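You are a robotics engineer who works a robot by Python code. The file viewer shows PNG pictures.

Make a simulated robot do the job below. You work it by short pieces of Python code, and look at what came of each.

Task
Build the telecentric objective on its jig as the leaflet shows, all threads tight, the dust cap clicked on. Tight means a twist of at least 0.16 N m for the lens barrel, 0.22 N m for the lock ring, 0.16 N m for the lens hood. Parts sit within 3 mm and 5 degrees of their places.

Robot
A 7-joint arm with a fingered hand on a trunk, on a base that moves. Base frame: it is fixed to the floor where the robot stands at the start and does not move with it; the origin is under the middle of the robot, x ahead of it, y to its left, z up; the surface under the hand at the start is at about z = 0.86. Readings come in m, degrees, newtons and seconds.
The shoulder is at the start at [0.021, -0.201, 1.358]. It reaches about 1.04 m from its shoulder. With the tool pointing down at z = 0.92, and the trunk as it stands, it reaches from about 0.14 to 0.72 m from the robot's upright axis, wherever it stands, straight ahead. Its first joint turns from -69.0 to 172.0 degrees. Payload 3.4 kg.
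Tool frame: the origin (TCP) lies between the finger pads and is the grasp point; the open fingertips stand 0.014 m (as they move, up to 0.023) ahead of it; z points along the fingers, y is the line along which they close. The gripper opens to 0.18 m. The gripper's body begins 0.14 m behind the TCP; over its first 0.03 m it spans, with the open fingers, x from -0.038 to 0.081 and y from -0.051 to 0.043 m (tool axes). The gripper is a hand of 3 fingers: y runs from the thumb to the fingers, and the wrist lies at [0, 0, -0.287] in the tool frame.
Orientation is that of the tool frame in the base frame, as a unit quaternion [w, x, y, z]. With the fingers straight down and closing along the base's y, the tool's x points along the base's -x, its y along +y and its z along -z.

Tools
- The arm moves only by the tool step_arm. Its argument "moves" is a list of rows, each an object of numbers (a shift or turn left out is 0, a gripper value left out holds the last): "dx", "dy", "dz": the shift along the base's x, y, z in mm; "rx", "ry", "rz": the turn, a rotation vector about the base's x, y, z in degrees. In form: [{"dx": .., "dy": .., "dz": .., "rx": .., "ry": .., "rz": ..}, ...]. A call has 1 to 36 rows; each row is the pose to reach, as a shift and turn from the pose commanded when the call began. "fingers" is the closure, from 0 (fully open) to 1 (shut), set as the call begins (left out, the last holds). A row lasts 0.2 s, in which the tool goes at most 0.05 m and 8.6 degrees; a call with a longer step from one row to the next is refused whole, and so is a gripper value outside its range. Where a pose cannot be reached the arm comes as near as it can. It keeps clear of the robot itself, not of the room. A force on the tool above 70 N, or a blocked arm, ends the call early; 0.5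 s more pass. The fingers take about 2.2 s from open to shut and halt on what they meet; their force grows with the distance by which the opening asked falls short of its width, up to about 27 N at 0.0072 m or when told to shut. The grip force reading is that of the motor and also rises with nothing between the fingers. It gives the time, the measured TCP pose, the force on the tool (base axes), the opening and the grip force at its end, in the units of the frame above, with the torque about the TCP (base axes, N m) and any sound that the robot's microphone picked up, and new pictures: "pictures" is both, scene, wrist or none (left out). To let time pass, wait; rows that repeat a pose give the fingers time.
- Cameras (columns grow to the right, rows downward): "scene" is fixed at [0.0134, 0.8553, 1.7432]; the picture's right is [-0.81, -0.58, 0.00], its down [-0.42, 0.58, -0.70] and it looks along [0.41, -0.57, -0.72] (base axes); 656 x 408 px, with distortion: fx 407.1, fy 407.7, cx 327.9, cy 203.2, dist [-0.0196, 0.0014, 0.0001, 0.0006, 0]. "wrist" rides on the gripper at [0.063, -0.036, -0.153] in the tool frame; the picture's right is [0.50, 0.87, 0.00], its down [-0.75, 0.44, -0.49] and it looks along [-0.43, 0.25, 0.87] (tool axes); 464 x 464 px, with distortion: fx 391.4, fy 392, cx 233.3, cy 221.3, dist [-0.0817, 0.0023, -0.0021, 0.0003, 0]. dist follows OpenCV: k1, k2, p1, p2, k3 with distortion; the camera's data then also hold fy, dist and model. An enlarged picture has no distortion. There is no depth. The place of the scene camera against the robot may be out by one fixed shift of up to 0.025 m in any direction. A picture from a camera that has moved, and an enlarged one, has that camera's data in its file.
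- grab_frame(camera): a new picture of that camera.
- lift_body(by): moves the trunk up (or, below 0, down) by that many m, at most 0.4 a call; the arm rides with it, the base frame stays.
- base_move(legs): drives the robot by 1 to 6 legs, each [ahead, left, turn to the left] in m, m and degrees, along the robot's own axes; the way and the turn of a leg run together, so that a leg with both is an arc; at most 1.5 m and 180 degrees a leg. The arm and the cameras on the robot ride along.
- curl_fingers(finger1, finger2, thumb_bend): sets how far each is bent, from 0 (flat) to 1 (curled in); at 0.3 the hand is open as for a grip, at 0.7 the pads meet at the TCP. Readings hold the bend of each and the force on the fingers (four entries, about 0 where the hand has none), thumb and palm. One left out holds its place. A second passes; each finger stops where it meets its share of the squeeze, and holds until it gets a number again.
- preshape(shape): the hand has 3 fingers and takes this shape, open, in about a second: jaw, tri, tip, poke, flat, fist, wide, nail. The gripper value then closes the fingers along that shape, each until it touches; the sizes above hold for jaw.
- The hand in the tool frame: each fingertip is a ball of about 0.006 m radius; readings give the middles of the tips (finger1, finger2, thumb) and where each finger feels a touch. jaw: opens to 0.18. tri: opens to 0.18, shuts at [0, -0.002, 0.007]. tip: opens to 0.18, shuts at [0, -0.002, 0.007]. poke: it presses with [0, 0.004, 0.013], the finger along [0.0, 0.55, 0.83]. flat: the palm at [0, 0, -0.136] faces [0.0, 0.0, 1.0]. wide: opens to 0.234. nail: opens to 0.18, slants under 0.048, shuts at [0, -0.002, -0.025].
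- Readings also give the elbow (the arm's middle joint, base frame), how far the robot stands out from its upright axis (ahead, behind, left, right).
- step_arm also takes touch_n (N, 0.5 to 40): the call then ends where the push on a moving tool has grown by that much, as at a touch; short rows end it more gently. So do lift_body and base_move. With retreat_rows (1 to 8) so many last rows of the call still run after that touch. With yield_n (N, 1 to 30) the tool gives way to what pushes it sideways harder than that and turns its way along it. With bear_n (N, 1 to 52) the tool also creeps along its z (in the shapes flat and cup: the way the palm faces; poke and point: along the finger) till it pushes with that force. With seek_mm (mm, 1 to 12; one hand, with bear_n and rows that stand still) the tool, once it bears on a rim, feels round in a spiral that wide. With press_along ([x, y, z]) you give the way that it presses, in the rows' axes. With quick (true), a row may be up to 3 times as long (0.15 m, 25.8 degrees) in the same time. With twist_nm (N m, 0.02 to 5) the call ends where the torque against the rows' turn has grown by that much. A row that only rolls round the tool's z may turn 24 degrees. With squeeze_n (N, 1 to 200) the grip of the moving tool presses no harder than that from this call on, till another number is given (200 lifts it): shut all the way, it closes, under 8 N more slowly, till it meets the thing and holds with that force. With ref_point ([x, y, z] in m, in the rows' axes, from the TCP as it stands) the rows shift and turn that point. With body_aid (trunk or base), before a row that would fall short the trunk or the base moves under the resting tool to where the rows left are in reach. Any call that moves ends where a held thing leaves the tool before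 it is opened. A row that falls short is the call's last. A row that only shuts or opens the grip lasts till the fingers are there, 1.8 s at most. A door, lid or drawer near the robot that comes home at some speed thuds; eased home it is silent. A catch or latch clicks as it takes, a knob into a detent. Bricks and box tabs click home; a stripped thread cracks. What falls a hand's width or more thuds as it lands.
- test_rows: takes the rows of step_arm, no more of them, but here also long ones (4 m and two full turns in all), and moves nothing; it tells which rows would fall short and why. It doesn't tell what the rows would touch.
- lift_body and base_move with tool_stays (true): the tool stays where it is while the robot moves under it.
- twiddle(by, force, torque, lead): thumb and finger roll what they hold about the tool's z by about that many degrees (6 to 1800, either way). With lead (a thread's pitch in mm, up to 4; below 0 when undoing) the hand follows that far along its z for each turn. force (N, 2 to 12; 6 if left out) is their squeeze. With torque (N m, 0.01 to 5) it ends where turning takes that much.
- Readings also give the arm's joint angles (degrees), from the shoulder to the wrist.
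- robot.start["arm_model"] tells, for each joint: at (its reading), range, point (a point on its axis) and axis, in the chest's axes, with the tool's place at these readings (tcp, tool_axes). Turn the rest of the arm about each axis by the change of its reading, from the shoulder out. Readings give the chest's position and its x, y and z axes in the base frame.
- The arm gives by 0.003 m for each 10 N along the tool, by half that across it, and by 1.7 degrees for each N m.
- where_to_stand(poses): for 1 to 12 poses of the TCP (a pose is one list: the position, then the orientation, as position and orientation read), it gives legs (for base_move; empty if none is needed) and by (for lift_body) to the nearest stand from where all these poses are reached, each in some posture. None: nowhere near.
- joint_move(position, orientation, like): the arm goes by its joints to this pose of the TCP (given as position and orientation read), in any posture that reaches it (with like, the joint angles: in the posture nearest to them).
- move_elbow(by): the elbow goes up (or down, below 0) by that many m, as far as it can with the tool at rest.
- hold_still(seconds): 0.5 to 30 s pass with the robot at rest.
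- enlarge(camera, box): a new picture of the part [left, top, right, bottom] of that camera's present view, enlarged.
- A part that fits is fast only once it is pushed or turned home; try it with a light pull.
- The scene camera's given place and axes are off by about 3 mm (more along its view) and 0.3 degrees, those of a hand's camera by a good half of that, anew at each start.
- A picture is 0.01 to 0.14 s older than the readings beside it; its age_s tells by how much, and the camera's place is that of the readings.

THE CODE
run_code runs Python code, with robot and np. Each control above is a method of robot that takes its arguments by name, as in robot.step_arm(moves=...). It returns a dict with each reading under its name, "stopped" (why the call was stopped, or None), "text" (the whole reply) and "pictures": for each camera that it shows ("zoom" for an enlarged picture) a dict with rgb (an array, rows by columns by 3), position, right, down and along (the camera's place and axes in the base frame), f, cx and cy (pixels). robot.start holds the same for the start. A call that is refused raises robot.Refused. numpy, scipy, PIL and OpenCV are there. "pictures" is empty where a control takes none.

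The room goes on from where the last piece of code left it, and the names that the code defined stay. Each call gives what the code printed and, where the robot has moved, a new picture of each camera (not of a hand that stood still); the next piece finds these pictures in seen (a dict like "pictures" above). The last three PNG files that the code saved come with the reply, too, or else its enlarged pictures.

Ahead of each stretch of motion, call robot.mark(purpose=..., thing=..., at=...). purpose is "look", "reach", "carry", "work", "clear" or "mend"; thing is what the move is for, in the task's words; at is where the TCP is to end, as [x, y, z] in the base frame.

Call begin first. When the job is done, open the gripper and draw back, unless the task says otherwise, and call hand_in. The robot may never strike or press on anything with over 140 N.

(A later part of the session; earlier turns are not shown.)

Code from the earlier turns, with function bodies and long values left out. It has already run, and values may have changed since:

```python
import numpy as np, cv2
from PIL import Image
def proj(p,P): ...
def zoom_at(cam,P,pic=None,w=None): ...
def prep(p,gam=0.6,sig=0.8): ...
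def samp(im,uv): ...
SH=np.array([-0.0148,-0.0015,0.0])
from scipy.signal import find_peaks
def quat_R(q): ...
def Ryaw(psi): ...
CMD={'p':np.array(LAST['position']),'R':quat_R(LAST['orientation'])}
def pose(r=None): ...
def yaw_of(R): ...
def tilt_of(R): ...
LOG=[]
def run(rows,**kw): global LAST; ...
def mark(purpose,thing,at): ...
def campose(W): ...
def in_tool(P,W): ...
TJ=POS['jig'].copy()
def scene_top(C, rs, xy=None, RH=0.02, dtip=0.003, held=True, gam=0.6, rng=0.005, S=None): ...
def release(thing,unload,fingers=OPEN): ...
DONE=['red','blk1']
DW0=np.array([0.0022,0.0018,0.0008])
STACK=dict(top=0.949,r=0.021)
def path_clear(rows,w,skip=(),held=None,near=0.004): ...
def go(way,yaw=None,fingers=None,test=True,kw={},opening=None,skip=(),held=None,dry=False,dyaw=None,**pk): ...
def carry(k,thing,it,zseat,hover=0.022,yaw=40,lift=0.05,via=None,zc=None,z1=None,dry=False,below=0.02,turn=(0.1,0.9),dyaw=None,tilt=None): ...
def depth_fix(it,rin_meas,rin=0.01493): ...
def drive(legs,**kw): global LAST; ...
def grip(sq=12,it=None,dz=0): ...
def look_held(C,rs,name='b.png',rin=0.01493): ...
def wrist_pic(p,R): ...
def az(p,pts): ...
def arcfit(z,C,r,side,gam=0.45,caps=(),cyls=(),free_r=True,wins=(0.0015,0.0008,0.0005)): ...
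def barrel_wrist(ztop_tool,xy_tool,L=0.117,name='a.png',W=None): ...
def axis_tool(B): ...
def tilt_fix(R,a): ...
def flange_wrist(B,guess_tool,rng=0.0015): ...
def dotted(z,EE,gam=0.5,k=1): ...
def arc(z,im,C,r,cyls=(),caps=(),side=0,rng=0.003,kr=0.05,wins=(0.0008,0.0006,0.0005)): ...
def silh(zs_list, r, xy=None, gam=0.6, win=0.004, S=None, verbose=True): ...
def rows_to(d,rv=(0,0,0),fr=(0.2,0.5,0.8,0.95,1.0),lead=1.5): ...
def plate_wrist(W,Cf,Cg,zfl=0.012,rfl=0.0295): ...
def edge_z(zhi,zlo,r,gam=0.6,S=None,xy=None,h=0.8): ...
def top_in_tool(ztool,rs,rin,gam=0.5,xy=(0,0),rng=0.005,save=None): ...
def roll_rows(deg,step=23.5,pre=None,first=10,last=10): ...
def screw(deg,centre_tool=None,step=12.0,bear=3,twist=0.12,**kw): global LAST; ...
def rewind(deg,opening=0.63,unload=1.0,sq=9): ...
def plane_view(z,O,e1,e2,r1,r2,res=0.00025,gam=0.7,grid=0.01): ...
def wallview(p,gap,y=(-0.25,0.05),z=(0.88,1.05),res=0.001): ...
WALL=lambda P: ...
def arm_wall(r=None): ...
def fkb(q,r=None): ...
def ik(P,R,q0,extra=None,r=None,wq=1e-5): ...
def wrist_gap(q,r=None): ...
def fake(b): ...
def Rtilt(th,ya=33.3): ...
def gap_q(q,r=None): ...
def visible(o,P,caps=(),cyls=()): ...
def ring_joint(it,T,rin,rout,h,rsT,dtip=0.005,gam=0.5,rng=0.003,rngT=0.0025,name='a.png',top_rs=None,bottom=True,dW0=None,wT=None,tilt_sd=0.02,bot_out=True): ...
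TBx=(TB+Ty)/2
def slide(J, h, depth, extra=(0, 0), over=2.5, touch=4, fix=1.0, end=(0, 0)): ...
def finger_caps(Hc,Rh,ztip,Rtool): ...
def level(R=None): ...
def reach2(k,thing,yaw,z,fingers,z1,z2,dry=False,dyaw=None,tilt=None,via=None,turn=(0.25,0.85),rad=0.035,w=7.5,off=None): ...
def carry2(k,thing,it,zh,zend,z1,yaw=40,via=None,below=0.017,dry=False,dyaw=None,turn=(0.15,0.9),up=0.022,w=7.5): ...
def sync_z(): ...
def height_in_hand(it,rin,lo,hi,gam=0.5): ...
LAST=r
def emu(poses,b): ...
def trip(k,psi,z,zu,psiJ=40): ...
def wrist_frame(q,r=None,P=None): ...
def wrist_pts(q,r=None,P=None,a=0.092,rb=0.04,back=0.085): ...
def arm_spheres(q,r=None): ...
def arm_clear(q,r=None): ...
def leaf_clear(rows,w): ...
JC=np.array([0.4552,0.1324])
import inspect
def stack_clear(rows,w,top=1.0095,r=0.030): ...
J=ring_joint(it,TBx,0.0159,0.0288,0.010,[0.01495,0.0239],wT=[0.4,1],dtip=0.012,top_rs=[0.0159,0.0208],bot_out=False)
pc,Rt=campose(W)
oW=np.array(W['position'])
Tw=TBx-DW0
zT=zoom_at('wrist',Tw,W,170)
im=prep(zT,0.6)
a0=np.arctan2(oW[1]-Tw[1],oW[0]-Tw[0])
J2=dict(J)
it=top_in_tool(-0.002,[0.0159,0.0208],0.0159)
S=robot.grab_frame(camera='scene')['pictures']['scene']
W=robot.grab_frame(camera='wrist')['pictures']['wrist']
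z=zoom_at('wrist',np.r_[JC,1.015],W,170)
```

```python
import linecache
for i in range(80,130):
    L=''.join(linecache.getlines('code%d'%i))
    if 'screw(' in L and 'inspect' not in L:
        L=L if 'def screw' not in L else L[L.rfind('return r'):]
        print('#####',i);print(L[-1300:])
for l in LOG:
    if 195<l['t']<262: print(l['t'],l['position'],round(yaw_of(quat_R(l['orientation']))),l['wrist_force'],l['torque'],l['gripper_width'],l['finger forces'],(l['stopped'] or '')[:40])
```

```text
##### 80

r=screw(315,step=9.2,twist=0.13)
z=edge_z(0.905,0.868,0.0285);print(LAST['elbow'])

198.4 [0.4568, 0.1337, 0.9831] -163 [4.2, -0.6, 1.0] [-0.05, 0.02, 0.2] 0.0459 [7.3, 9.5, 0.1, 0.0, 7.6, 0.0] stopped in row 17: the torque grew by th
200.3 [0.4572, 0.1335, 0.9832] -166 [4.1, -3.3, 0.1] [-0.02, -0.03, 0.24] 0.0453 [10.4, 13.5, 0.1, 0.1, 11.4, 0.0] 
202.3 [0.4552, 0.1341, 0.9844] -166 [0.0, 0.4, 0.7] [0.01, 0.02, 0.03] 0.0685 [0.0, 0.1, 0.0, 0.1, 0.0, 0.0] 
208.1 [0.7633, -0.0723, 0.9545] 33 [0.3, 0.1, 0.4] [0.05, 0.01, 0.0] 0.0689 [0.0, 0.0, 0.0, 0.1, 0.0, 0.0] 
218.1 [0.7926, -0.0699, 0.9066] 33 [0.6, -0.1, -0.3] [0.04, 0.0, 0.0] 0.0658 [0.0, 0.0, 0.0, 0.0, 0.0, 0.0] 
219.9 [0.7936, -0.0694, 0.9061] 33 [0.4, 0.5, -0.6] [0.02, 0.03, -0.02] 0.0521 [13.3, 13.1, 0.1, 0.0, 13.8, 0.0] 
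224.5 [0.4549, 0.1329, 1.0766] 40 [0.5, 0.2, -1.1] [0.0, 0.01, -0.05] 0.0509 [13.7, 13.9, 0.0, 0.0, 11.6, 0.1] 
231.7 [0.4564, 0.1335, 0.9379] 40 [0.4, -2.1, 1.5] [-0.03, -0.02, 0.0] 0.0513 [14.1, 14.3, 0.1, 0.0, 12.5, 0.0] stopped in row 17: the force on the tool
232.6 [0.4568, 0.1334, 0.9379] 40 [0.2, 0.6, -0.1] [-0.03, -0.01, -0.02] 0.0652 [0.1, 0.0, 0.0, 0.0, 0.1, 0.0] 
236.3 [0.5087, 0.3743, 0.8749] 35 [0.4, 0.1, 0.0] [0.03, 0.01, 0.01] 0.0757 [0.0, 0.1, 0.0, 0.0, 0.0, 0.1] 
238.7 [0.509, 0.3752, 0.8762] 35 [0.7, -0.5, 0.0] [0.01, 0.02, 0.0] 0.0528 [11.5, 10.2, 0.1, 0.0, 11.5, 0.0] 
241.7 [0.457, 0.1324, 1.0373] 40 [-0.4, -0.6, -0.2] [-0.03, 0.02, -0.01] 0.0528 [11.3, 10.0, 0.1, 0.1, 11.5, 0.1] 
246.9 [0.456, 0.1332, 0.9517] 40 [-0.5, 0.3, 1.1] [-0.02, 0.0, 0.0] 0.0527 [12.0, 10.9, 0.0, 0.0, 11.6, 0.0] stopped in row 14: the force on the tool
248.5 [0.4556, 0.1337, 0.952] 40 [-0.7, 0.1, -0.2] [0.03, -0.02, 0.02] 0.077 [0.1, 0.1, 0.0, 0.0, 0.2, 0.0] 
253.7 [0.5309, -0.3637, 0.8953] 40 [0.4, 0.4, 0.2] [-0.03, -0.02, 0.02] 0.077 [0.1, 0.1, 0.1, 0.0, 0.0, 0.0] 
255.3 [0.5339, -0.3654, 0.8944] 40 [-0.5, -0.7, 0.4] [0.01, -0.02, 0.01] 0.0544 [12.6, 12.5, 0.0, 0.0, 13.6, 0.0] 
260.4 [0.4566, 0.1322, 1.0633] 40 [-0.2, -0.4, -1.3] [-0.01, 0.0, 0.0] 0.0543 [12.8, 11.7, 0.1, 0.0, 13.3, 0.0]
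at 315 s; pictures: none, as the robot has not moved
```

```python
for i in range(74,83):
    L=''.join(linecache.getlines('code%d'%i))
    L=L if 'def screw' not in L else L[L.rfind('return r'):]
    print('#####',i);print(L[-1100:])
for l in LOG:
    if 140<l['t']<201: print(l['t'],l['position'],round(yaw_of(quat_R(l['orientation']))),l['wrist_force'],l['torque'],l['gripper_width'],l['finger forces'],(l['stopped'] or '')[:40])
```

```text
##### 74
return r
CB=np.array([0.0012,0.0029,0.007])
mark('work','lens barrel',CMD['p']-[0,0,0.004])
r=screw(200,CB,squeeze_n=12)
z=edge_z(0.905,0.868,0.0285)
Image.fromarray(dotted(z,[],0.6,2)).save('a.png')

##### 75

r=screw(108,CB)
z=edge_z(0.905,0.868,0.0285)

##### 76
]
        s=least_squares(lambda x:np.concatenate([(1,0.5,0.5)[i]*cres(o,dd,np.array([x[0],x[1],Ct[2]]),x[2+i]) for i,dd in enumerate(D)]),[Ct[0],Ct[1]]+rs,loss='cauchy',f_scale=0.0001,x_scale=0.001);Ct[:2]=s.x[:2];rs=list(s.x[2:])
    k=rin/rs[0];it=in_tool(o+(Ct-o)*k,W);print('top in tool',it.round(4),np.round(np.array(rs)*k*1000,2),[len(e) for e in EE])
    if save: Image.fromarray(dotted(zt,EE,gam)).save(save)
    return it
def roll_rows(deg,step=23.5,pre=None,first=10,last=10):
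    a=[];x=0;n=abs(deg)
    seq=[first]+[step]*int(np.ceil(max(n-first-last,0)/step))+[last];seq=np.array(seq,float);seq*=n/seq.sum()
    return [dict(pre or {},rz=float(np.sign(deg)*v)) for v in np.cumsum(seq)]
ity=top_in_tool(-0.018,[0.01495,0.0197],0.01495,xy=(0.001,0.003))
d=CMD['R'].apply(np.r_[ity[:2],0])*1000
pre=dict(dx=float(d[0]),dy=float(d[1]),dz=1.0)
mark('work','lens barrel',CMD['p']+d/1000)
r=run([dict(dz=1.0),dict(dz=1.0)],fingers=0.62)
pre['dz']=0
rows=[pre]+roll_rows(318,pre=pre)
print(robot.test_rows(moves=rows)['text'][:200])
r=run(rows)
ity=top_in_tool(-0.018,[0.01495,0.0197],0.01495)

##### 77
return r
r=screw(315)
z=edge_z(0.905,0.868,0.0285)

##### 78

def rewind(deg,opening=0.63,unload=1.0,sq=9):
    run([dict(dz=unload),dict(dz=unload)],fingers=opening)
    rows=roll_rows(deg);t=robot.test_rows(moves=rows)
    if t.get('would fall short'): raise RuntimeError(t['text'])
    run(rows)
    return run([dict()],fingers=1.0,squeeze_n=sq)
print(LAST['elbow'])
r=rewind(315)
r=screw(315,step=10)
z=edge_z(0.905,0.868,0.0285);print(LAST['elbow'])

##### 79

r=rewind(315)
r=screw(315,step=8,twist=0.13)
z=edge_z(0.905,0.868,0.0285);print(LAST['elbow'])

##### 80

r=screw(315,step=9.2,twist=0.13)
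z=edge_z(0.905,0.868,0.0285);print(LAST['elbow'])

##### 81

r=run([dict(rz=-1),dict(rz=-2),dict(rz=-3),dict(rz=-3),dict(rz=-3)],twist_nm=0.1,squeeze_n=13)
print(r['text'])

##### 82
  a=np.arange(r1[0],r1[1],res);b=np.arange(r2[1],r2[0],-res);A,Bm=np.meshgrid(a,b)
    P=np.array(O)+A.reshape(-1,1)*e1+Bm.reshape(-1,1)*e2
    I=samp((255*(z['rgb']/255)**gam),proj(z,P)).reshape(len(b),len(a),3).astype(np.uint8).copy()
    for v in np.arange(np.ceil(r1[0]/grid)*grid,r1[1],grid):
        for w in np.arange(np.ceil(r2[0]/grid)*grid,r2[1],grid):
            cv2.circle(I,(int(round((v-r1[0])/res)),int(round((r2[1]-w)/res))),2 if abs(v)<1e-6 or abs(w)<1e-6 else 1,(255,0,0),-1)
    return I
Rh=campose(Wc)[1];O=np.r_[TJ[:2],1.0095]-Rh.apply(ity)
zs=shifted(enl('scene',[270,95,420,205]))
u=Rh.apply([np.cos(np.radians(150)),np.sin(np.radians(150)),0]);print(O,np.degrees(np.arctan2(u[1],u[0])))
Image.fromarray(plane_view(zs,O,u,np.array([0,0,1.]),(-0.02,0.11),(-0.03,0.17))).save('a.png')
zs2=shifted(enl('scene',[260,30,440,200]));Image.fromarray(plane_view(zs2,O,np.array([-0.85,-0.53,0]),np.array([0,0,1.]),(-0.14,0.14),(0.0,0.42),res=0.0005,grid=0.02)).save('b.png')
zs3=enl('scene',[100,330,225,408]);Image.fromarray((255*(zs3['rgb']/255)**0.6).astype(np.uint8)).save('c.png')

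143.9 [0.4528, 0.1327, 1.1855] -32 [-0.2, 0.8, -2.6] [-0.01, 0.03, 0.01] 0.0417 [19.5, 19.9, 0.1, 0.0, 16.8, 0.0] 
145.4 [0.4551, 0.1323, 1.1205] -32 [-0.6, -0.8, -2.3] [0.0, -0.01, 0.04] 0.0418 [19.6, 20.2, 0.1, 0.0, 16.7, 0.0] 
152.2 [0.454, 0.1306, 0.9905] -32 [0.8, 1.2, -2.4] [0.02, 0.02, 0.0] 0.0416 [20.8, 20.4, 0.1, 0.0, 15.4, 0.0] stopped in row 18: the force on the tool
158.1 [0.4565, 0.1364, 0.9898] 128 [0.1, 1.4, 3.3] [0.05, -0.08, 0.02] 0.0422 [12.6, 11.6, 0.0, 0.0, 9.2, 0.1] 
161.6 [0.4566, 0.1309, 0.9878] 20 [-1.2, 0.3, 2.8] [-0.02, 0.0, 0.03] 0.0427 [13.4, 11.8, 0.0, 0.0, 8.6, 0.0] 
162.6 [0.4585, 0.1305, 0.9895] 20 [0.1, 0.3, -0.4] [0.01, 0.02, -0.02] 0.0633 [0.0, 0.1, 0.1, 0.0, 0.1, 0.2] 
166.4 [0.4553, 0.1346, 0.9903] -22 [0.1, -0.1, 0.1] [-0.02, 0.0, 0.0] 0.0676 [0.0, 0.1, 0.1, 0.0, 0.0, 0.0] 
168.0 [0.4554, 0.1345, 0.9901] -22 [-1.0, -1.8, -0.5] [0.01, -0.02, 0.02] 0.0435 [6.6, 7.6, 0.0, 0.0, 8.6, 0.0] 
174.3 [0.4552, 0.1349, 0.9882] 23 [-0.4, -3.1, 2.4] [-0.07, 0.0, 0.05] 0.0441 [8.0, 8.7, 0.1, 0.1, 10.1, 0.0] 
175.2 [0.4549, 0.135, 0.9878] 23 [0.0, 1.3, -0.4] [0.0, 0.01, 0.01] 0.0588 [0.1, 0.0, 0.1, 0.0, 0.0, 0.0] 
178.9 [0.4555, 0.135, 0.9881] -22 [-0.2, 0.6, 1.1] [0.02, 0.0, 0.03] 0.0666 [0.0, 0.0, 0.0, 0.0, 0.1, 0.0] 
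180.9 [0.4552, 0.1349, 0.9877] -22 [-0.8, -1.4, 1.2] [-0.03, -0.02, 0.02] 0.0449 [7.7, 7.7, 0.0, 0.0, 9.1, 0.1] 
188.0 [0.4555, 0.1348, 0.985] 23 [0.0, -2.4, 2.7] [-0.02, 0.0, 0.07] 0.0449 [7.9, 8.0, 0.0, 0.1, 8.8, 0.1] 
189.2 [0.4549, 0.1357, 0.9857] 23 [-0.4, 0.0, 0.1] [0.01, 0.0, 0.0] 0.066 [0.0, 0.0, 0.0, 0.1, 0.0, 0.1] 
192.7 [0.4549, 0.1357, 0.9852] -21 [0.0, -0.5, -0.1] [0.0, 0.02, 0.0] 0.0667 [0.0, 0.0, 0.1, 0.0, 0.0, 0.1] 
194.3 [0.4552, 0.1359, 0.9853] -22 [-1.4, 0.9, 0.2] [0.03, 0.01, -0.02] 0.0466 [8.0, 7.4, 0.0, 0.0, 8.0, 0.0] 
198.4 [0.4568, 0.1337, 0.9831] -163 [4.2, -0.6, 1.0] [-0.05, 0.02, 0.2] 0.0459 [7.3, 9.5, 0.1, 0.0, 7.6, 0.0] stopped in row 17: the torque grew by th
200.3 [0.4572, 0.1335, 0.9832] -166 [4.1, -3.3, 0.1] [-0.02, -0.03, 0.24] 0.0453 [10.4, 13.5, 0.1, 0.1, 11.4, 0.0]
at 315 s; pictures: none, as the robot has not moved
```

```python
CL=np.array([-0.0003,0.0015,0.007])
mark('work','red lock ring',CMD['p']-[0,0,0.004])
r=screw(280,CL,step=8,twist=0.13)
z=edge_z(1.03,0.985,0.0288);Image.fromarray(z['rgb']).save('s.png')
```

```text
turned -280
t 322.4 stop None p [0.4554 0.1324 1.0189] cmd [0.4553 0.1299 1.0179] yaw -0.1 tilt [-0.23  0.23] F [-1.2, -1.8, 1.1] T [-0.05, -0.01, 0.04] w 0.0525 g 11.0
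   q [79.4, 59.8, -87.2, 126.1, -98.2, 88.0, 161.1] tips [[0.0292, 0.016, 0.007], [-0.0279, 0.0169, 0.0077], [0.0001, -0.0299, 0.0066]] ff [9.8, 10.0, 0.0, 0.1, 8.3, 0.1]
    {'touch': [[0.0244, 0.0146, 0.0073], [-0.0245, 0.0148, 0.0071], [0.0001, -0.0267, 0.0073]], "joints allow a turn about the tool's z of": [10.0, -330.0]}
edges [(1.025, 3.9), (1.0182, 2.4), (1.017, 2.7), (1.0022, 6.3), (0.9989, 18.0), (0.9888, 20.3)]
at 322 s; pictures: scene, wrist, s.png
```

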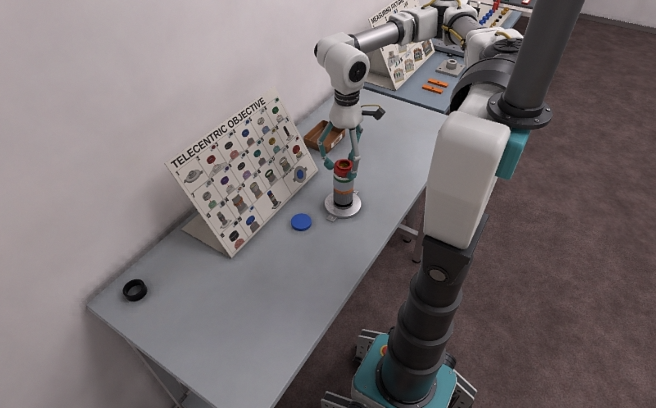

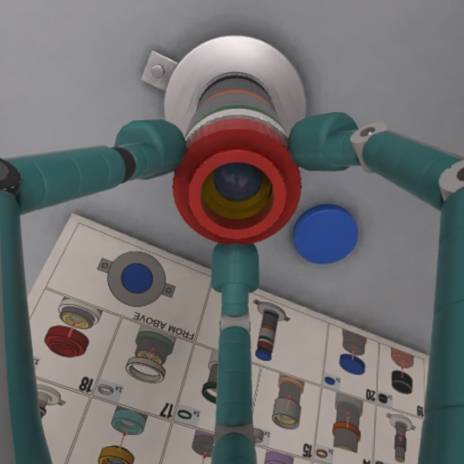

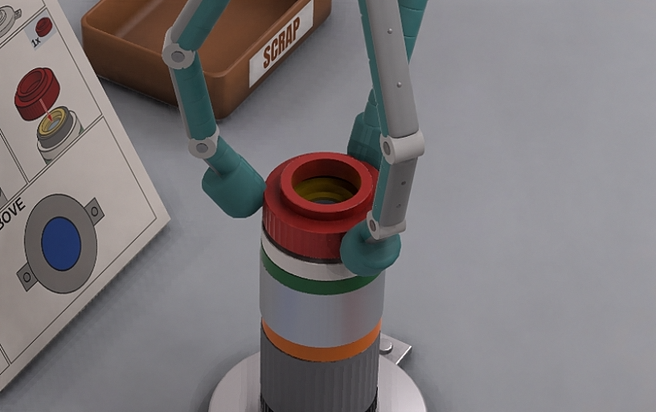

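```python
ity=top_in_tool(-0.0025,[0.0159,0.0208],0.0159)
d=CMD['R'].apply(np.r_[ity[:2],0])*1000
r=run([dict(dz=0.5),dict(dz=0.5)],fingers=0.59)
rr_=roll_rows(322);n=len(rr_)
pre=dict(dx=float(d[0]),dy=float(d[1]))
rows=[dict(pre,rz=5.0)]+[dict(pre,rz=a['rz']+0) for a in roll_rows(322)][0:]
t=robot.test_rows(moves=rows);print(t['text'][:200])
assert not t.get('would fall short')
r=run(rows)
ity=top_in_tool(-0.0025,[0.0159,0.0208],0.0159)
r=run([dict()],fingers=1.0,squeeze_n=10)
r=screw(322,step=9.4,twist=0.14)
z=edge_z(1.03,0.985,0.0288);Image.fromarray(z['rgb']).save('s.png')
```

```text
top in tool [ 0.0002  0.0017 -0.0029] [15.9  20.86] [159, 160]
t 323.8 stop None p [0.4541 0.1333 1.0192] cmd [0.4553 0.1299 1.0184] yaw -0.1 tilt [-0.23  0.34] F [0.0, -0.3, -0.6] T [-0.01, -0.02, 0.01] w 0.0744 g 0.1
   q [79.3, 59.8, -87.2, 126.1, -98.2, 87.9, 161.0] tips [[0.0378, 0.0205, 0.0069], [-0.0371, 0.0225, 0.0069], [0.0003, -0.0432, 0.0066]] ff [0.1, 0.0, 0.0, 0.2, 0.0, 0.0]
    {"joints allow a turn about the tool's z of": [10.0, -330.0]}
every row is in reach
fingertips at the last pose, as now bent (base frame): [[0.439, 0.174, 1.012], [0.497, 0.129, 1.012], [0.428, 0.1, 1.012]]
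t 327.6 stop None p [0.4544 0.1349 1.0189] cmd [0.4551 0.1316 1.0184] yaw -38.1 tilt [-0.14  0.29] F [0.3, -0.3, -0.6] T [0.01, -0.02, -0.02] w 0.0744 g 0.1
   q [88.5, 59.3, -97.8, 126.1, -96.2, 83.0, -160.0] tips [[0.0378, 0.0205, 0.0069], [-0.0371, 0.0225, 0.0069], [0.0003, -0.0432, 0.0066]] ff [0.0, 0.0, 0.0, 0.0, 0.0, 0.0]
    {"joints allow a turn about the tool's z of": [330.0, -10.0]}
top in tool [-0.0004 -0.0007 -0.0033] [15.9  20.88] [158, 160]
t 329.2 stop None p [0.4541 0.1347 1.0185] cmd [0.4551 0.1316 1.0184] yaw -38.1 tilt [-0.14  0.29] F [-0.3, 0.9, -0.3] T [-0.01, -0.02, 0.02] w 0.0525 g 9.7
   q [88.5, 59.3, -97.8, 126.2, -96.2, 83.0, -160.0] tips [[0.0275, 0.0149, 0.0066], [-0.0289, 0.0173, 0.0071], [-0.0003, -0.0324, 0.0058]] ff [9.2, 8.7, 0.1, 0.0, 9.1, 0.0]
    {'mean force': [-0.23, -0.08, 0.0], 'touch': [[0.0231, 0.0143, 0.0072], [-0.0262, 0.0135, 0.0076], [0.0, -0.0284, 0.0061]], "joints allow a turn about the tool's z of": [330.0, -10.0]}
turned -322
t 336.8 stop None p [0.4536 0.1346 1.0169] cmd [0.4551 0.1316 1.0168] yaw -0.1 tilt [-0.23  0.23] F [-1.3, -0.7, 3.2] T [-0.04, 0.04, 0.05] w 0.0531 g 10.2
   q [69.2, 59.1, -75.6, 126.2, -100.7, 93.1, 160.2] tips [[0.027, 0.0161, 0.0064], [-0.0289, 0.0173, 0.0071], [-0.0003, -0.0324, 0.0058]] ff [9.0, 9.7, 0.0, 0.0, 10.4, 0.0]
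    {'touch': [[0.0231, 0.0139, 0.0072], [-0.0255, 0.0138, 0.0063], [-0.0002, -0.0285, 0.0068]], "joints allow a turn about the tool's z of": [10.0, -330.0]}
edges [(1.0294, 7.3), (1.0241, 3.2), (1.0173, 2.5), (1.0162, 3.7), (1.0013, 4.8), (0.999, 15.3), (0.9888, 20.3)]
at 337 s; pictures: scene, wrist, s.png
```

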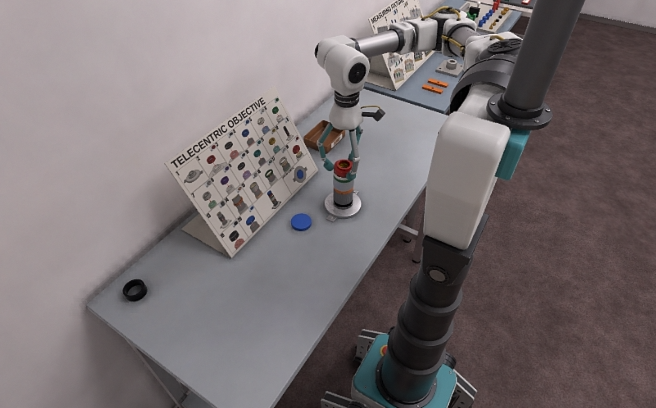

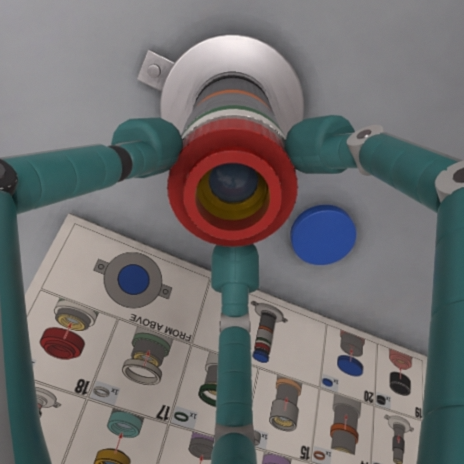

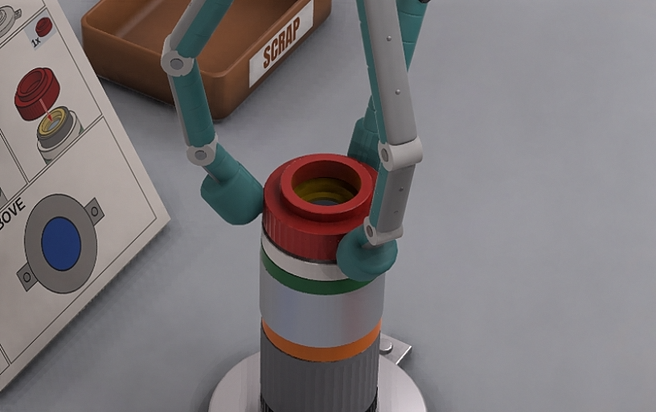

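```python
r=rewind(322,opening=0.59,unload=1.3,sq=11)
r=screw(322,step=9.4,twist=0.15)
z=edge_z(1.03,0.985,0.0288);Image.fromarray(z['rgb']).save('s.png');print(LAST['elbow'])
```

```text
t 337.7 stop None p [0.4546 0.1333 1.0177] cmd [0.4551 0.1316 1.0181] yaw -0.1 tilt [-0.23  0.34] F [-0.3, -0.1, 0.6] T [-0.06, 0.03, 0.0] w 0.0668 g 0.1
   q [69.2, 59.2, -75.5, 126.1, -100.6, 93.1, 159.9] tips [[0.0324, 0.0202, 0.0071], [-0.033, 0.0198, 0.0068], [-0.0004, -0.0402, 0.0064]] ff [0.0, 0.0, 0.0, 0.0, 0.0, 0.0]
    {"joints allow a turn about the tool's z of": [10.0, -330.0]}
t 341.4 stop None p [0.454  0.1337 1.017 ] cmd [0.4551 0.1316 1.0181] yaw -38.1 tilt [-0.03  0.25] F [0.3, -0.4, 0.5] T [0.0, -0.04, 0.0] w 0.0733 g 0.0
   q [80.2, 59.7, -88.6, 126.2, -98.4, 87.1, -160.6] tips [[0.0369, 0.0219, 0.0069], [-0.0371, 0.0222, 0.0075], [-0.0001, -0.0431, 0.0065]] ff [0.0, 0.1, 0.1, 0.0, 0.0, 0.0]
    {"joints allow a turn about the tool's z of": [330.0, -10.0]}
t 342.8 stop None p [0.4539 0.1338 1.0167] cmd [0.4551 0.1316 1.0181] yaw -38.2 tilt [-0.07  0.15] F [-0.8, 0.8, 0.4] T [-0.03, 0.06, -0.03] w 0.0527 g 11.1
   q [80.2, 59.6, -88.7, 126.2, -98.4, 87.1, -160.4] tips [[0.027, 0.0159, 0.0067], [-0.0273, 0.0159, 0.0065], [-0.0005, -0.0323, 0.0068]] ff [8.2, 8.5, 0.0, 0.0, 8.9, 0.0]
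    {'mean force': [0.04, 0.12, -0.14], 'touch': [[0.0247, 0.0146, 0.0066], [-0.0252, 0.0135, 0.006], [-0.0003, -0.0289, 0.0073]], "joints allow a turn about the tool's z of": [330.0, -10.0]}
turned -322
t 350.4 stop None p [0.4544 0.1331 1.0153] cmd [0.4551 0.1316 1.0167] yaw 0.0 tilt [-0.23  0.11] F [-1.3, -1.2, 2.7] T [-0.04, 0.05, 0.03] w 0.0527 g 11.4
   q [60.0, 57.5, -65.3, 126.1, -103.5, 98.3, 159.0] tips [[0.027, 0.0159, 0.0067], [-0.0272, 0.0157, 0.0066], [0.0007, -0.0322, 0.0061]] ff [10.2, 10.5, 0.0, 0.0, 11.2, 0.1]
    {'touch': [[0.0245, 0.014, 0.0066], [-0.0254, 0.0147, 0.0063], [-0.0005, -0.0291, 0.0053]], "joints allow a turn about the tool's z of": [10.0, -330.0]}
edges [(1.0286, 6.6), (1.0231, 3.2), (1.0166, 2.6), (1.0152, 2.6), (1.0006, 5.3), (0.9987, 12.7), (0.9888, 20.7)]
[0.3604, -0.2002, 1.2585]
at 350 s; pictures: scene, wrist, s.png
```

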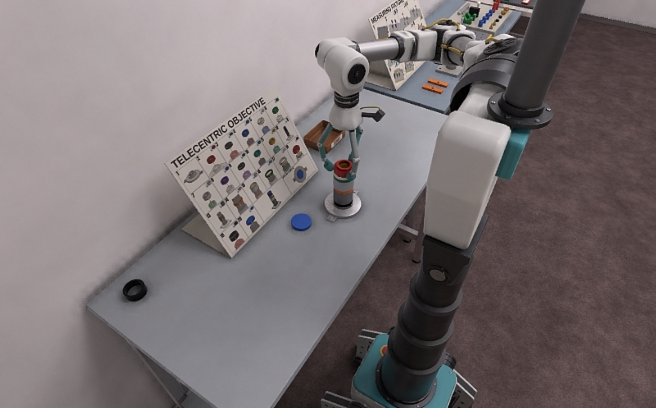

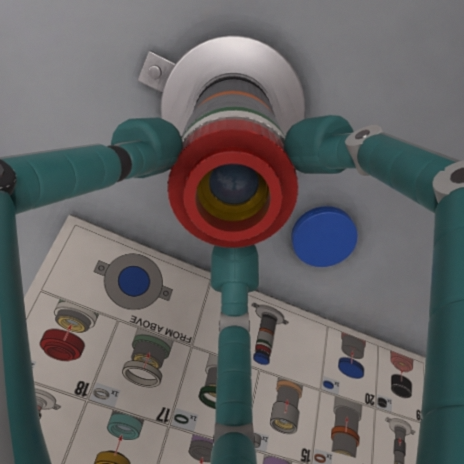

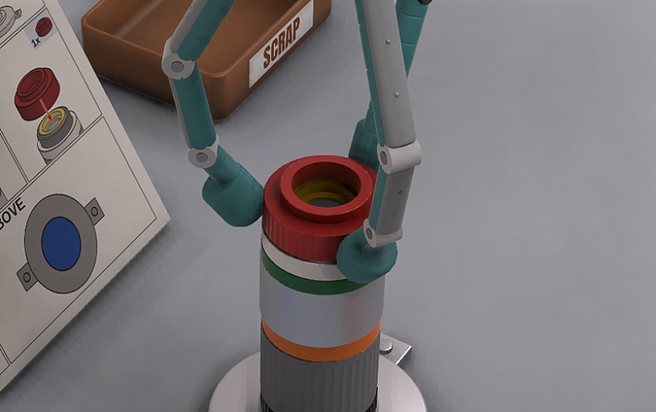

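```python
r=rewind(322,opening=0.59,unload=1.3,sq=11)
r=screw(322,step=9.4,twist=0.15)
z=edge_z(1.03,0.985,0.0288);Image.fromarray(z['rgb']).save('s.png');print(LAST['elbow'])
```

```text
t 351.3 stop None p [0.455 0.134 1.017] cmd [0.4551 0.1316 1.018 ] yaw 0.0 tilt [-0.11  0.11] F [0.1, -1.0, 0.5] T [-0.02, 0.03, -0.03] w 0.0653 g 0.0
   q [60.1, 57.5, -65.2, 126.2, -103.5, 98.3, 158.9] tips [[0.0329, 0.0186, 0.0069], [-0.0331, 0.0197, 0.006], [0.0001, -0.0392, 0.0063]] ff [0.0, 0.0, 0.1, 0.0, 0.1, 0.0]
    {"joints allow a turn about the tool's z of": [10.0, -330.0]}
t 355.0 stop None p [0.4541 0.1348 1.016 ] cmd [0.4551 0.1316 1.018 ] yaw -38.1 tilt [0.   0.36] F [0.5, -0.4, 0.0] T [0.01, 0.0, 0.03] w 0.0738 g 0.0
   q [73.9, 59.6, -81.7, 126.4, -100.1, 90.0, -161.2] tips [[0.0372, 0.0222, 0.007], [-0.0374, 0.0206, 0.0072], [0.0003, -0.0434, 0.007]] ff [0.0, 0.0, 0.0, 0.0, 0.0, 0.1]
    {"joints allow a turn about the tool's z of": [330.0, -10.0]}
t 356.4 stop None p [0.4543 0.1346 1.0155] cmd [0.4551 0.1316 1.018 ] yaw -38.2 tilt [0.07 0.22] F [1.3, -1.9, -0.4] T [-0.01, -0.02, 0.01] w 0.0521 g 11.3
   q [73.9, 59.6, -81.7, 126.3, -100.2, 90.1, -161.1] tips [[0.0272, 0.0163, 0.0069], [-0.029, 0.0161, 0.0071], [-0.0003, -0.0325, 0.008]] ff [8.8, 9.2, 0.0, 0.0, 10.2, 0.0]
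    {'mean force': [0.16, -0.34, 0.09], 'touch': [[0.0238, 0.0146, 0.0067], [-0.0237, 0.0139, 0.007], [0.0002, -0.028, 0.0064]], "joints allow a turn about the tool's z of": [330.0, -10.0]}
turned -186.0
t 361.6 stop stopped in row 22: the torque grew by the amount asked; the commanded pose is now the measured one p [0.4547 0.1337 1.0145] cmd [0.4551 0.1316 1.017 ] yaw 135.8 tilt [ 0.02 -0.26] F [1.7, -2.9, 1.4] T [-0.03, 0.0, 0.05] w 0.0524 g 10.8
   q [62.4, 57.6, -68.4, 126.2, -103.4, 97.1, 23.7] tips [[0.0284, 0.0175, 0.0073], [-0.029, 0.0161, 0.0071], [-0.0007, -0.0311, 0.0072]] ff [10.5, 10.7, 0.0, 0.0, 10.8, 0.0]
    {'touch': [[0.0252, 0.0138, 0.0064], [-0.0238, 0.0145, 0.0069], [0.0006, -0.0282, 0.0067]], "joints allow a turn about the tool's z of": [150.0, -190.0], 'stopped in row 22': 'the torque grew by the amount asked; the commanded pose is now the measured one'}
edges [(1.028, 7.1), (1.0222, 2.7), (1.0158, 3.7), (0.9988, 15.7), (0.9886, 21.6)]
[0.362, -0.2009, 1.2686]
at 362 s; pictures: scene, wrist, s.png
```

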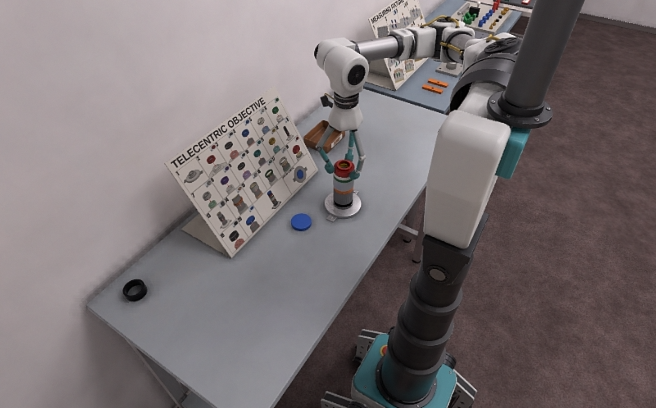

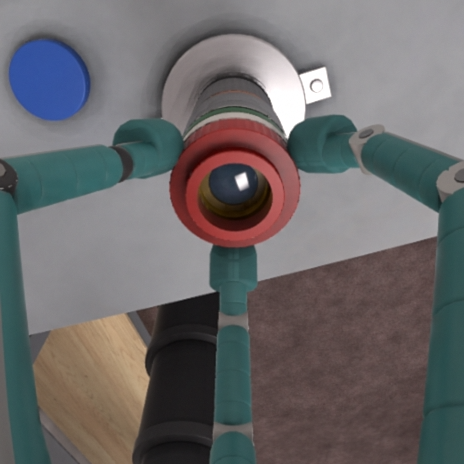

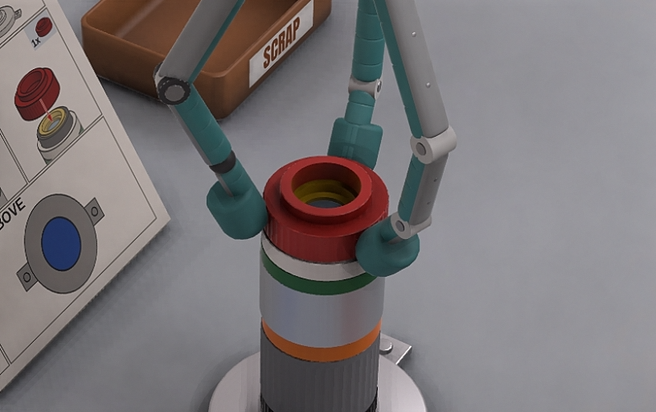

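```python
y0=yaw_of(pose()[1])
r=run([dict(rz=-1.5*(i+1)) for i in range(16)],twist_nm=0.24,squeeze_n=14)
print('turned',y0-yaw_of(pose()[1]));print(r['text'])
```

```text
t 366.0 stop None p [0.4545 0.1336 1.0145] cmd [0.4551 0.1316 1.017 ] yaw 113.0 tilt [-0.22 -0.13] F [0.6, -2.7, 0.9] T [0.01, 0.01, 0.28] w 0.0519 g 14.4
   q [60.9, 57.3, -66.6, 126.0, -103.6, 98.1, 46.3] tips [[0.0281, 0.016, 0.0072], [-0.0271, 0.0152, 0.0078], [0.0001, -0.0325, 0.0073]] ff [13.5, 12.7, 0.0, 0.0, 14.5, 0.1]
    {'touch': [[0.0248, 0.0144, 0.0065], [-0.0241, 0.0142, 0.007], [-0.0009, -0.0279, 0.0074]], "joints allow a turn about the tool's z of": [130.0, -220.0]}
turned 22.843132196481577
t: 366.0
position: [0.4545, 0.1336, 1.0145]
orientation: [0.002, 0.834, -0.552, -0.001]
wrist_force: [0.6, -2.7, 0.9]
torque: [0.01, 0.01, 0.28]
gripper_width: 0.0519
grasp_force: 14.4
shape: jaw
bend: [0.59, 0.59, 0.58]
finger forces: [13.5, 12.7, 0.0, 0.0, 14.5, 0.1]
fingertips: [[0.0281, 0.016, 0.0072], [-0.0271, 0.0152, 0.0078], [0.0001, -0.0325, 0.0073]]
touch: [[0.0248, 0.0144, 0.0065], [-0.0241, 0.0142, 0.007], [-0.0009, -0.0279, 0.0074]]
joint angles: [60.9, 57.3, -66.6, 126.0, -103.6, 98.1, 46.3]
elbow: [0.3612, -0.2009, 1.266]
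joints allow a turn about the tool's z of: [130.0, -220.0]
trunk travel left (down, up): [-0.473, 0.069]
robot x, y, heading: [0.0908, 0.2869, 4.9]
stands out: [0.461, 0.282, 0.271, 0.592]
chest position: [0.0946, 0.2795, 1.3662]
chest axes: [[0.9967, 0.0814, -0.0047], [-0.0814, 0.9967, 0.0053], [0.0051, -0.0049, 1.0]]
at 366 s; pictures: scene, wrist
```

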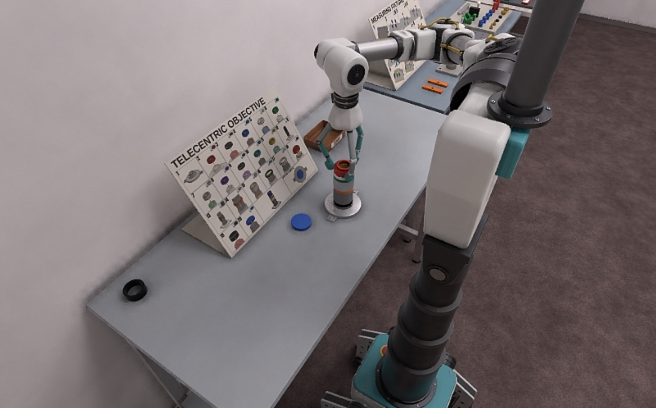

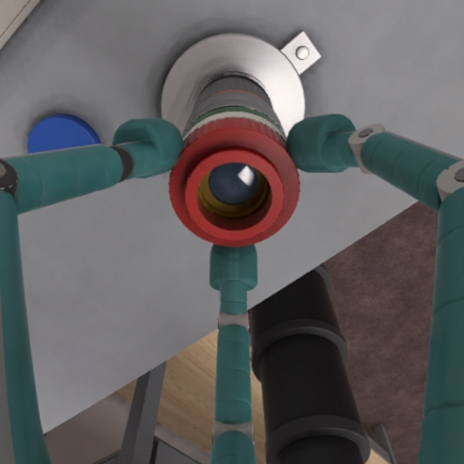

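```python
for i in range(2):
    r=robot.hold_still(seconds=0.5);print(r['torque'],r['wrist_force'])
LAST=r
z=edge_z(1.03,0.985,0.0288)
Q=scene_top(np.r_[TBx[:2],1.021],[0.0159,0.0208],RH=0.029,dtip=0.012,xy=TBx)
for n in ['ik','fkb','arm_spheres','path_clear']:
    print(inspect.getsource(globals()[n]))
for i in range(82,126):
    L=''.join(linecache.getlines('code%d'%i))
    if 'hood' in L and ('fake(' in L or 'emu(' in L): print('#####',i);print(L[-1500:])
```

```text
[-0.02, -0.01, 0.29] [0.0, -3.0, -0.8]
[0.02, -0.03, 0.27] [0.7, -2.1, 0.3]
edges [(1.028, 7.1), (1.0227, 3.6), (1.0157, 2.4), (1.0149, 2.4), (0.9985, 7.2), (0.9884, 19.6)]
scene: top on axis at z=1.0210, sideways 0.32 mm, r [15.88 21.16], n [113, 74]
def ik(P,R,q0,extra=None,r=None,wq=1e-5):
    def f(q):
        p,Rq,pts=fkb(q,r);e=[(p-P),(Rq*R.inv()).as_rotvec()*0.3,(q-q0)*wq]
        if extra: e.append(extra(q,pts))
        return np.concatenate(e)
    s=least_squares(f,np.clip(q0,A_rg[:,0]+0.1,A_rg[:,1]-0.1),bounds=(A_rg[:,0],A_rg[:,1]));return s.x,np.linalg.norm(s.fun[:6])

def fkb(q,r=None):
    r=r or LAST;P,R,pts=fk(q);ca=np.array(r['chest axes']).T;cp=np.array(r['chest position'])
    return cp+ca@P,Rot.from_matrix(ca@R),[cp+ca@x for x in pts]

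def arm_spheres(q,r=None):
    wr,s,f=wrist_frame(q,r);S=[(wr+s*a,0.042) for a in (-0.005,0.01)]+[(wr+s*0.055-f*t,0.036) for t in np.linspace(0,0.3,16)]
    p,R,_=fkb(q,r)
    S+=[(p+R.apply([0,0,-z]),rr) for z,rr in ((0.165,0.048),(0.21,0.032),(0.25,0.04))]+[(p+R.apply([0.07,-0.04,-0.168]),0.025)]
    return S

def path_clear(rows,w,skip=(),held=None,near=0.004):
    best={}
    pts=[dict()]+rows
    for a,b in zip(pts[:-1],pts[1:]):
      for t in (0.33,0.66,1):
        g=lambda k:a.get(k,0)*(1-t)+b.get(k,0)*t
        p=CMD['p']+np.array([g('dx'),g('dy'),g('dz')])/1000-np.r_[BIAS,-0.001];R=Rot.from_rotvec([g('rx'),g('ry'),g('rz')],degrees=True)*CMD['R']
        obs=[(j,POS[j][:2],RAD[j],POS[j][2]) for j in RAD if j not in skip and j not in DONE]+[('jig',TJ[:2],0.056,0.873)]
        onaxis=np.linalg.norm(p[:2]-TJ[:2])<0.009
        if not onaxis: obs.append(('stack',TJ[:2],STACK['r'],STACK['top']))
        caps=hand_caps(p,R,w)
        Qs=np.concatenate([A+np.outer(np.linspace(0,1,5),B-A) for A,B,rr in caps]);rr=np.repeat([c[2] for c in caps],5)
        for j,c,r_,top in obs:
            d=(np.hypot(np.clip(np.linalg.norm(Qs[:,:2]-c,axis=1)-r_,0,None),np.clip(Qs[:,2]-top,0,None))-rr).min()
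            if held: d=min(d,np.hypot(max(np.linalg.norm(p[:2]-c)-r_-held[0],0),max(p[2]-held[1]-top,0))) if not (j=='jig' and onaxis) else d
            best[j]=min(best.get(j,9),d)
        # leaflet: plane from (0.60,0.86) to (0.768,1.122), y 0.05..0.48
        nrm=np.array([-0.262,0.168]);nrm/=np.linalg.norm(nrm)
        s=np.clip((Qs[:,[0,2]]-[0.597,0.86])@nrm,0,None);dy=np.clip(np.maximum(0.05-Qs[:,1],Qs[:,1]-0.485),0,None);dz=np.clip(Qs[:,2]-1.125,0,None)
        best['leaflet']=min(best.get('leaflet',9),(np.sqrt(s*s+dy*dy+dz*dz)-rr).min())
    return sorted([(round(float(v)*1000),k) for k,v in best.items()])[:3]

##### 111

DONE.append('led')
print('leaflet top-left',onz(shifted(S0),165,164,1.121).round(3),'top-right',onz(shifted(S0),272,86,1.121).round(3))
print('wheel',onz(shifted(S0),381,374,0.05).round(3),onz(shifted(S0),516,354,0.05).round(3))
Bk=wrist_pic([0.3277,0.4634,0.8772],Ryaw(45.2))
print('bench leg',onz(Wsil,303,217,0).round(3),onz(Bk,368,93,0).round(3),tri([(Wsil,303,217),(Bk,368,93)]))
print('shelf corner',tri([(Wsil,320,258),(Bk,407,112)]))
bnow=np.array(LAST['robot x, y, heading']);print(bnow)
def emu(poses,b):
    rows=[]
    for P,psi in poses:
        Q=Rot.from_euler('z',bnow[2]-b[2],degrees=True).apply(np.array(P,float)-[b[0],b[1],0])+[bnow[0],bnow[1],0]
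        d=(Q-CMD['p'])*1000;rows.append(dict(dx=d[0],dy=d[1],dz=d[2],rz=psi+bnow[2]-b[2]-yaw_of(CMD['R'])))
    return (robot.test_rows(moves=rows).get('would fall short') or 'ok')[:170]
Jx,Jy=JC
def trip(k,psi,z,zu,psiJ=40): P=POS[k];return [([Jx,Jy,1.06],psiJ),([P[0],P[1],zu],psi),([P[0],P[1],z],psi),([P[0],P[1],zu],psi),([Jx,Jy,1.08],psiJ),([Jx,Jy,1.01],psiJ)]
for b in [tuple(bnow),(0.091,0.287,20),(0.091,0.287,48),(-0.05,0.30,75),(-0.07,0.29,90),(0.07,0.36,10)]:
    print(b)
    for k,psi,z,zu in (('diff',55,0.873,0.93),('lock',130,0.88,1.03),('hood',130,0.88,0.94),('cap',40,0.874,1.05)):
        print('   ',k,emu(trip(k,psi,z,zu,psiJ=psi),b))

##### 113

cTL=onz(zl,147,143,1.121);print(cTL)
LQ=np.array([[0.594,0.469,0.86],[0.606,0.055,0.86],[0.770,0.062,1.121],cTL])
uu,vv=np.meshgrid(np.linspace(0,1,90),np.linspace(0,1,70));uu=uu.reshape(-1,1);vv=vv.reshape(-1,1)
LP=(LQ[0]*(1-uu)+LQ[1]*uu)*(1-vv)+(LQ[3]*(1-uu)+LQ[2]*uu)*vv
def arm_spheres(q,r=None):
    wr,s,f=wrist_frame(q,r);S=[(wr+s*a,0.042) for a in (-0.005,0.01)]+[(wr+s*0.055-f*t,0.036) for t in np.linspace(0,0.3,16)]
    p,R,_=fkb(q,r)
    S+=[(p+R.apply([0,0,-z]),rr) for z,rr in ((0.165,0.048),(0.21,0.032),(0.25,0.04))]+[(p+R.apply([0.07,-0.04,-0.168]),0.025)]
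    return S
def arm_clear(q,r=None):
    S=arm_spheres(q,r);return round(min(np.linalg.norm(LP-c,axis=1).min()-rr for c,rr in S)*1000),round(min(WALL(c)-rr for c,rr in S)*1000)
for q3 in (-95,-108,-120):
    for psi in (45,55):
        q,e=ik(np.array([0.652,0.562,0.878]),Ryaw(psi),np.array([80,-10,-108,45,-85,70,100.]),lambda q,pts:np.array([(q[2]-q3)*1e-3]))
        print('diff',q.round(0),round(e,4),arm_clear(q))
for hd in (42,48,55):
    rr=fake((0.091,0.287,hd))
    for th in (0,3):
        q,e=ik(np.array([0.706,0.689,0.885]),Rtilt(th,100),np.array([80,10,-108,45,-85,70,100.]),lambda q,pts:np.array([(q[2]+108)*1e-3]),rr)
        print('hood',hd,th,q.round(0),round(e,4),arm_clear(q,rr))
at 367 s; pictures: scene, wrist, s.png
```

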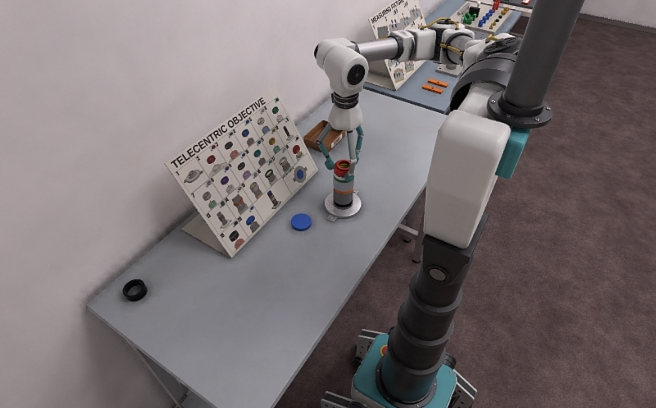

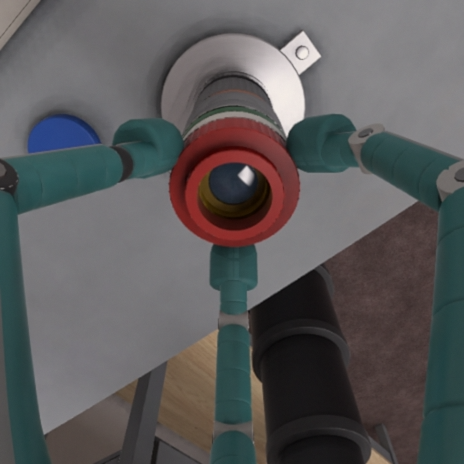

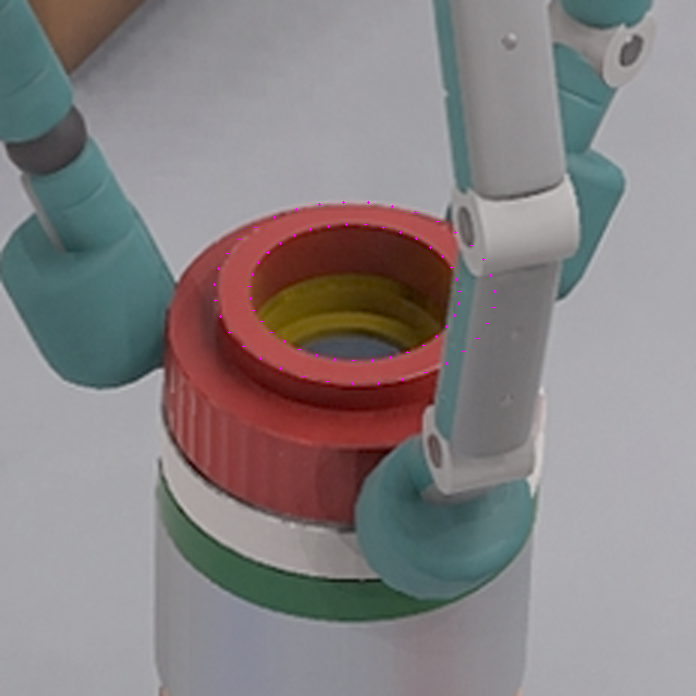

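```python
DONE.append('lock');STACK['top']=1.0215
release('red lock ring',0.5,fingers=0.59);sync_z()
p=CMD['p'].copy()
mark('reach','black lens hood',[0.704,0.685,0.882])
r=go([[p[0],p[1],1.075]])
z=zoom_at('scene',np.r_[TJ[:2],1.0]-SH);Image.fromarray(z['rgb']).save('s.png')
TL=scene_top(np.r_[TBx[:2],1.021],[0.0159,0.0208],held=False,xy=TBx)
q0=np.array(LAST['joint angles'])
for hd in (20,35,48,52):
    rr=fake((0.0908,0.2869,hd));pp,RR,pts=fkb(q0,rr);print(hd,pp.round(3),round(yaw_of(RR)),[x.round(3) for x in pts[2:5]],arm_clear(q0,rr))
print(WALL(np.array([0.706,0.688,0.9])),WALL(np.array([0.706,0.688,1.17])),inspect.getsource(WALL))
for hd in (46,48,52):
  rr=fake((0.0908,0.2869,hd))
  for q3 in (-66,-85,-108):
    q,e=ik(np.array([0.706,0.689,0.883]),Ryaw(270),np.array([80,10,q3,45,-85,70,-80.]),lambda q,pts:np.array([(q[2]-q3)*1e-3]),rr)
    print('hood',hd,q.round(0),round(e,4),arm_clear(q,rr),fkb(q,rr)[2][3].round(3))
```

```text
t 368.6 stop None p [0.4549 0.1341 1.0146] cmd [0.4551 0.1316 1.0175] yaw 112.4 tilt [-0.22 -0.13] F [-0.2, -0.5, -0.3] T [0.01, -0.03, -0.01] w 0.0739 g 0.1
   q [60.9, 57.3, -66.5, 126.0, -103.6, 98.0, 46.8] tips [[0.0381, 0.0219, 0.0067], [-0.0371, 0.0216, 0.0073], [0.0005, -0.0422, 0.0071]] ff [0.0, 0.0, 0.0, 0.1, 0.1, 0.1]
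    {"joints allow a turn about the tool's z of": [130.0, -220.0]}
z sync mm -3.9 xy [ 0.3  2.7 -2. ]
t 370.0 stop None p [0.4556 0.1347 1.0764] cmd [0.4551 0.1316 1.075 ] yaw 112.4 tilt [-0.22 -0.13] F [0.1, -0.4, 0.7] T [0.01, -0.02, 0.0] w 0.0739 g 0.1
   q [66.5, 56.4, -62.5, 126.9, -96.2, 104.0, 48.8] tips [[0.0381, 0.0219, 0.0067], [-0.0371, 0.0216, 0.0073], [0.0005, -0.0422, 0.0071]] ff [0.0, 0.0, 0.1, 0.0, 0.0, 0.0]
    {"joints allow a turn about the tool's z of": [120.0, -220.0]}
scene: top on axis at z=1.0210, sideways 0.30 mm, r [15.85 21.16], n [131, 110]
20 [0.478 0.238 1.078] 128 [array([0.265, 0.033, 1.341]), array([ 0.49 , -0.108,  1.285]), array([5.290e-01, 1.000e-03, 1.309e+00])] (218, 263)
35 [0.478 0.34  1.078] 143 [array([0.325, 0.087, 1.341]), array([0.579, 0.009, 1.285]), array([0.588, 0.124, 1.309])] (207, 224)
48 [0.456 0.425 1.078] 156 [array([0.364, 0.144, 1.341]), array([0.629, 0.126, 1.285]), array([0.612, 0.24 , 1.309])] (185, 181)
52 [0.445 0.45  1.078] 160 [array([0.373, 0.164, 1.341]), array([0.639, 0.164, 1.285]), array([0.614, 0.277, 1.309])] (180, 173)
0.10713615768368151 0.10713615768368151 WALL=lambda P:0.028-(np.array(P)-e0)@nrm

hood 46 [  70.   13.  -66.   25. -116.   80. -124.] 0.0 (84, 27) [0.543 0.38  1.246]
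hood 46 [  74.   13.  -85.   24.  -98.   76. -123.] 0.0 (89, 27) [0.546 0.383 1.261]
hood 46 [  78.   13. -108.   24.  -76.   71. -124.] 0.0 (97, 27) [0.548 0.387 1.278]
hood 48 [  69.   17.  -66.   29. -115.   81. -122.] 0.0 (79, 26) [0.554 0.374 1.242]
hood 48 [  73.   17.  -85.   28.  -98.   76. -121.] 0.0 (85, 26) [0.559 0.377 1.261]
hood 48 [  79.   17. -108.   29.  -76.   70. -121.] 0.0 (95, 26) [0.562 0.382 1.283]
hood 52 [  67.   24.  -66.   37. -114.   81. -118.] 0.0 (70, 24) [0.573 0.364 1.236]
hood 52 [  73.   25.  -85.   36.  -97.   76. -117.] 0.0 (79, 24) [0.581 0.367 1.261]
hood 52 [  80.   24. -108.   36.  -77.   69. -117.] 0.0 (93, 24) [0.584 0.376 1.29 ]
at 370 s; pictures: scene, wrist, s.png
```

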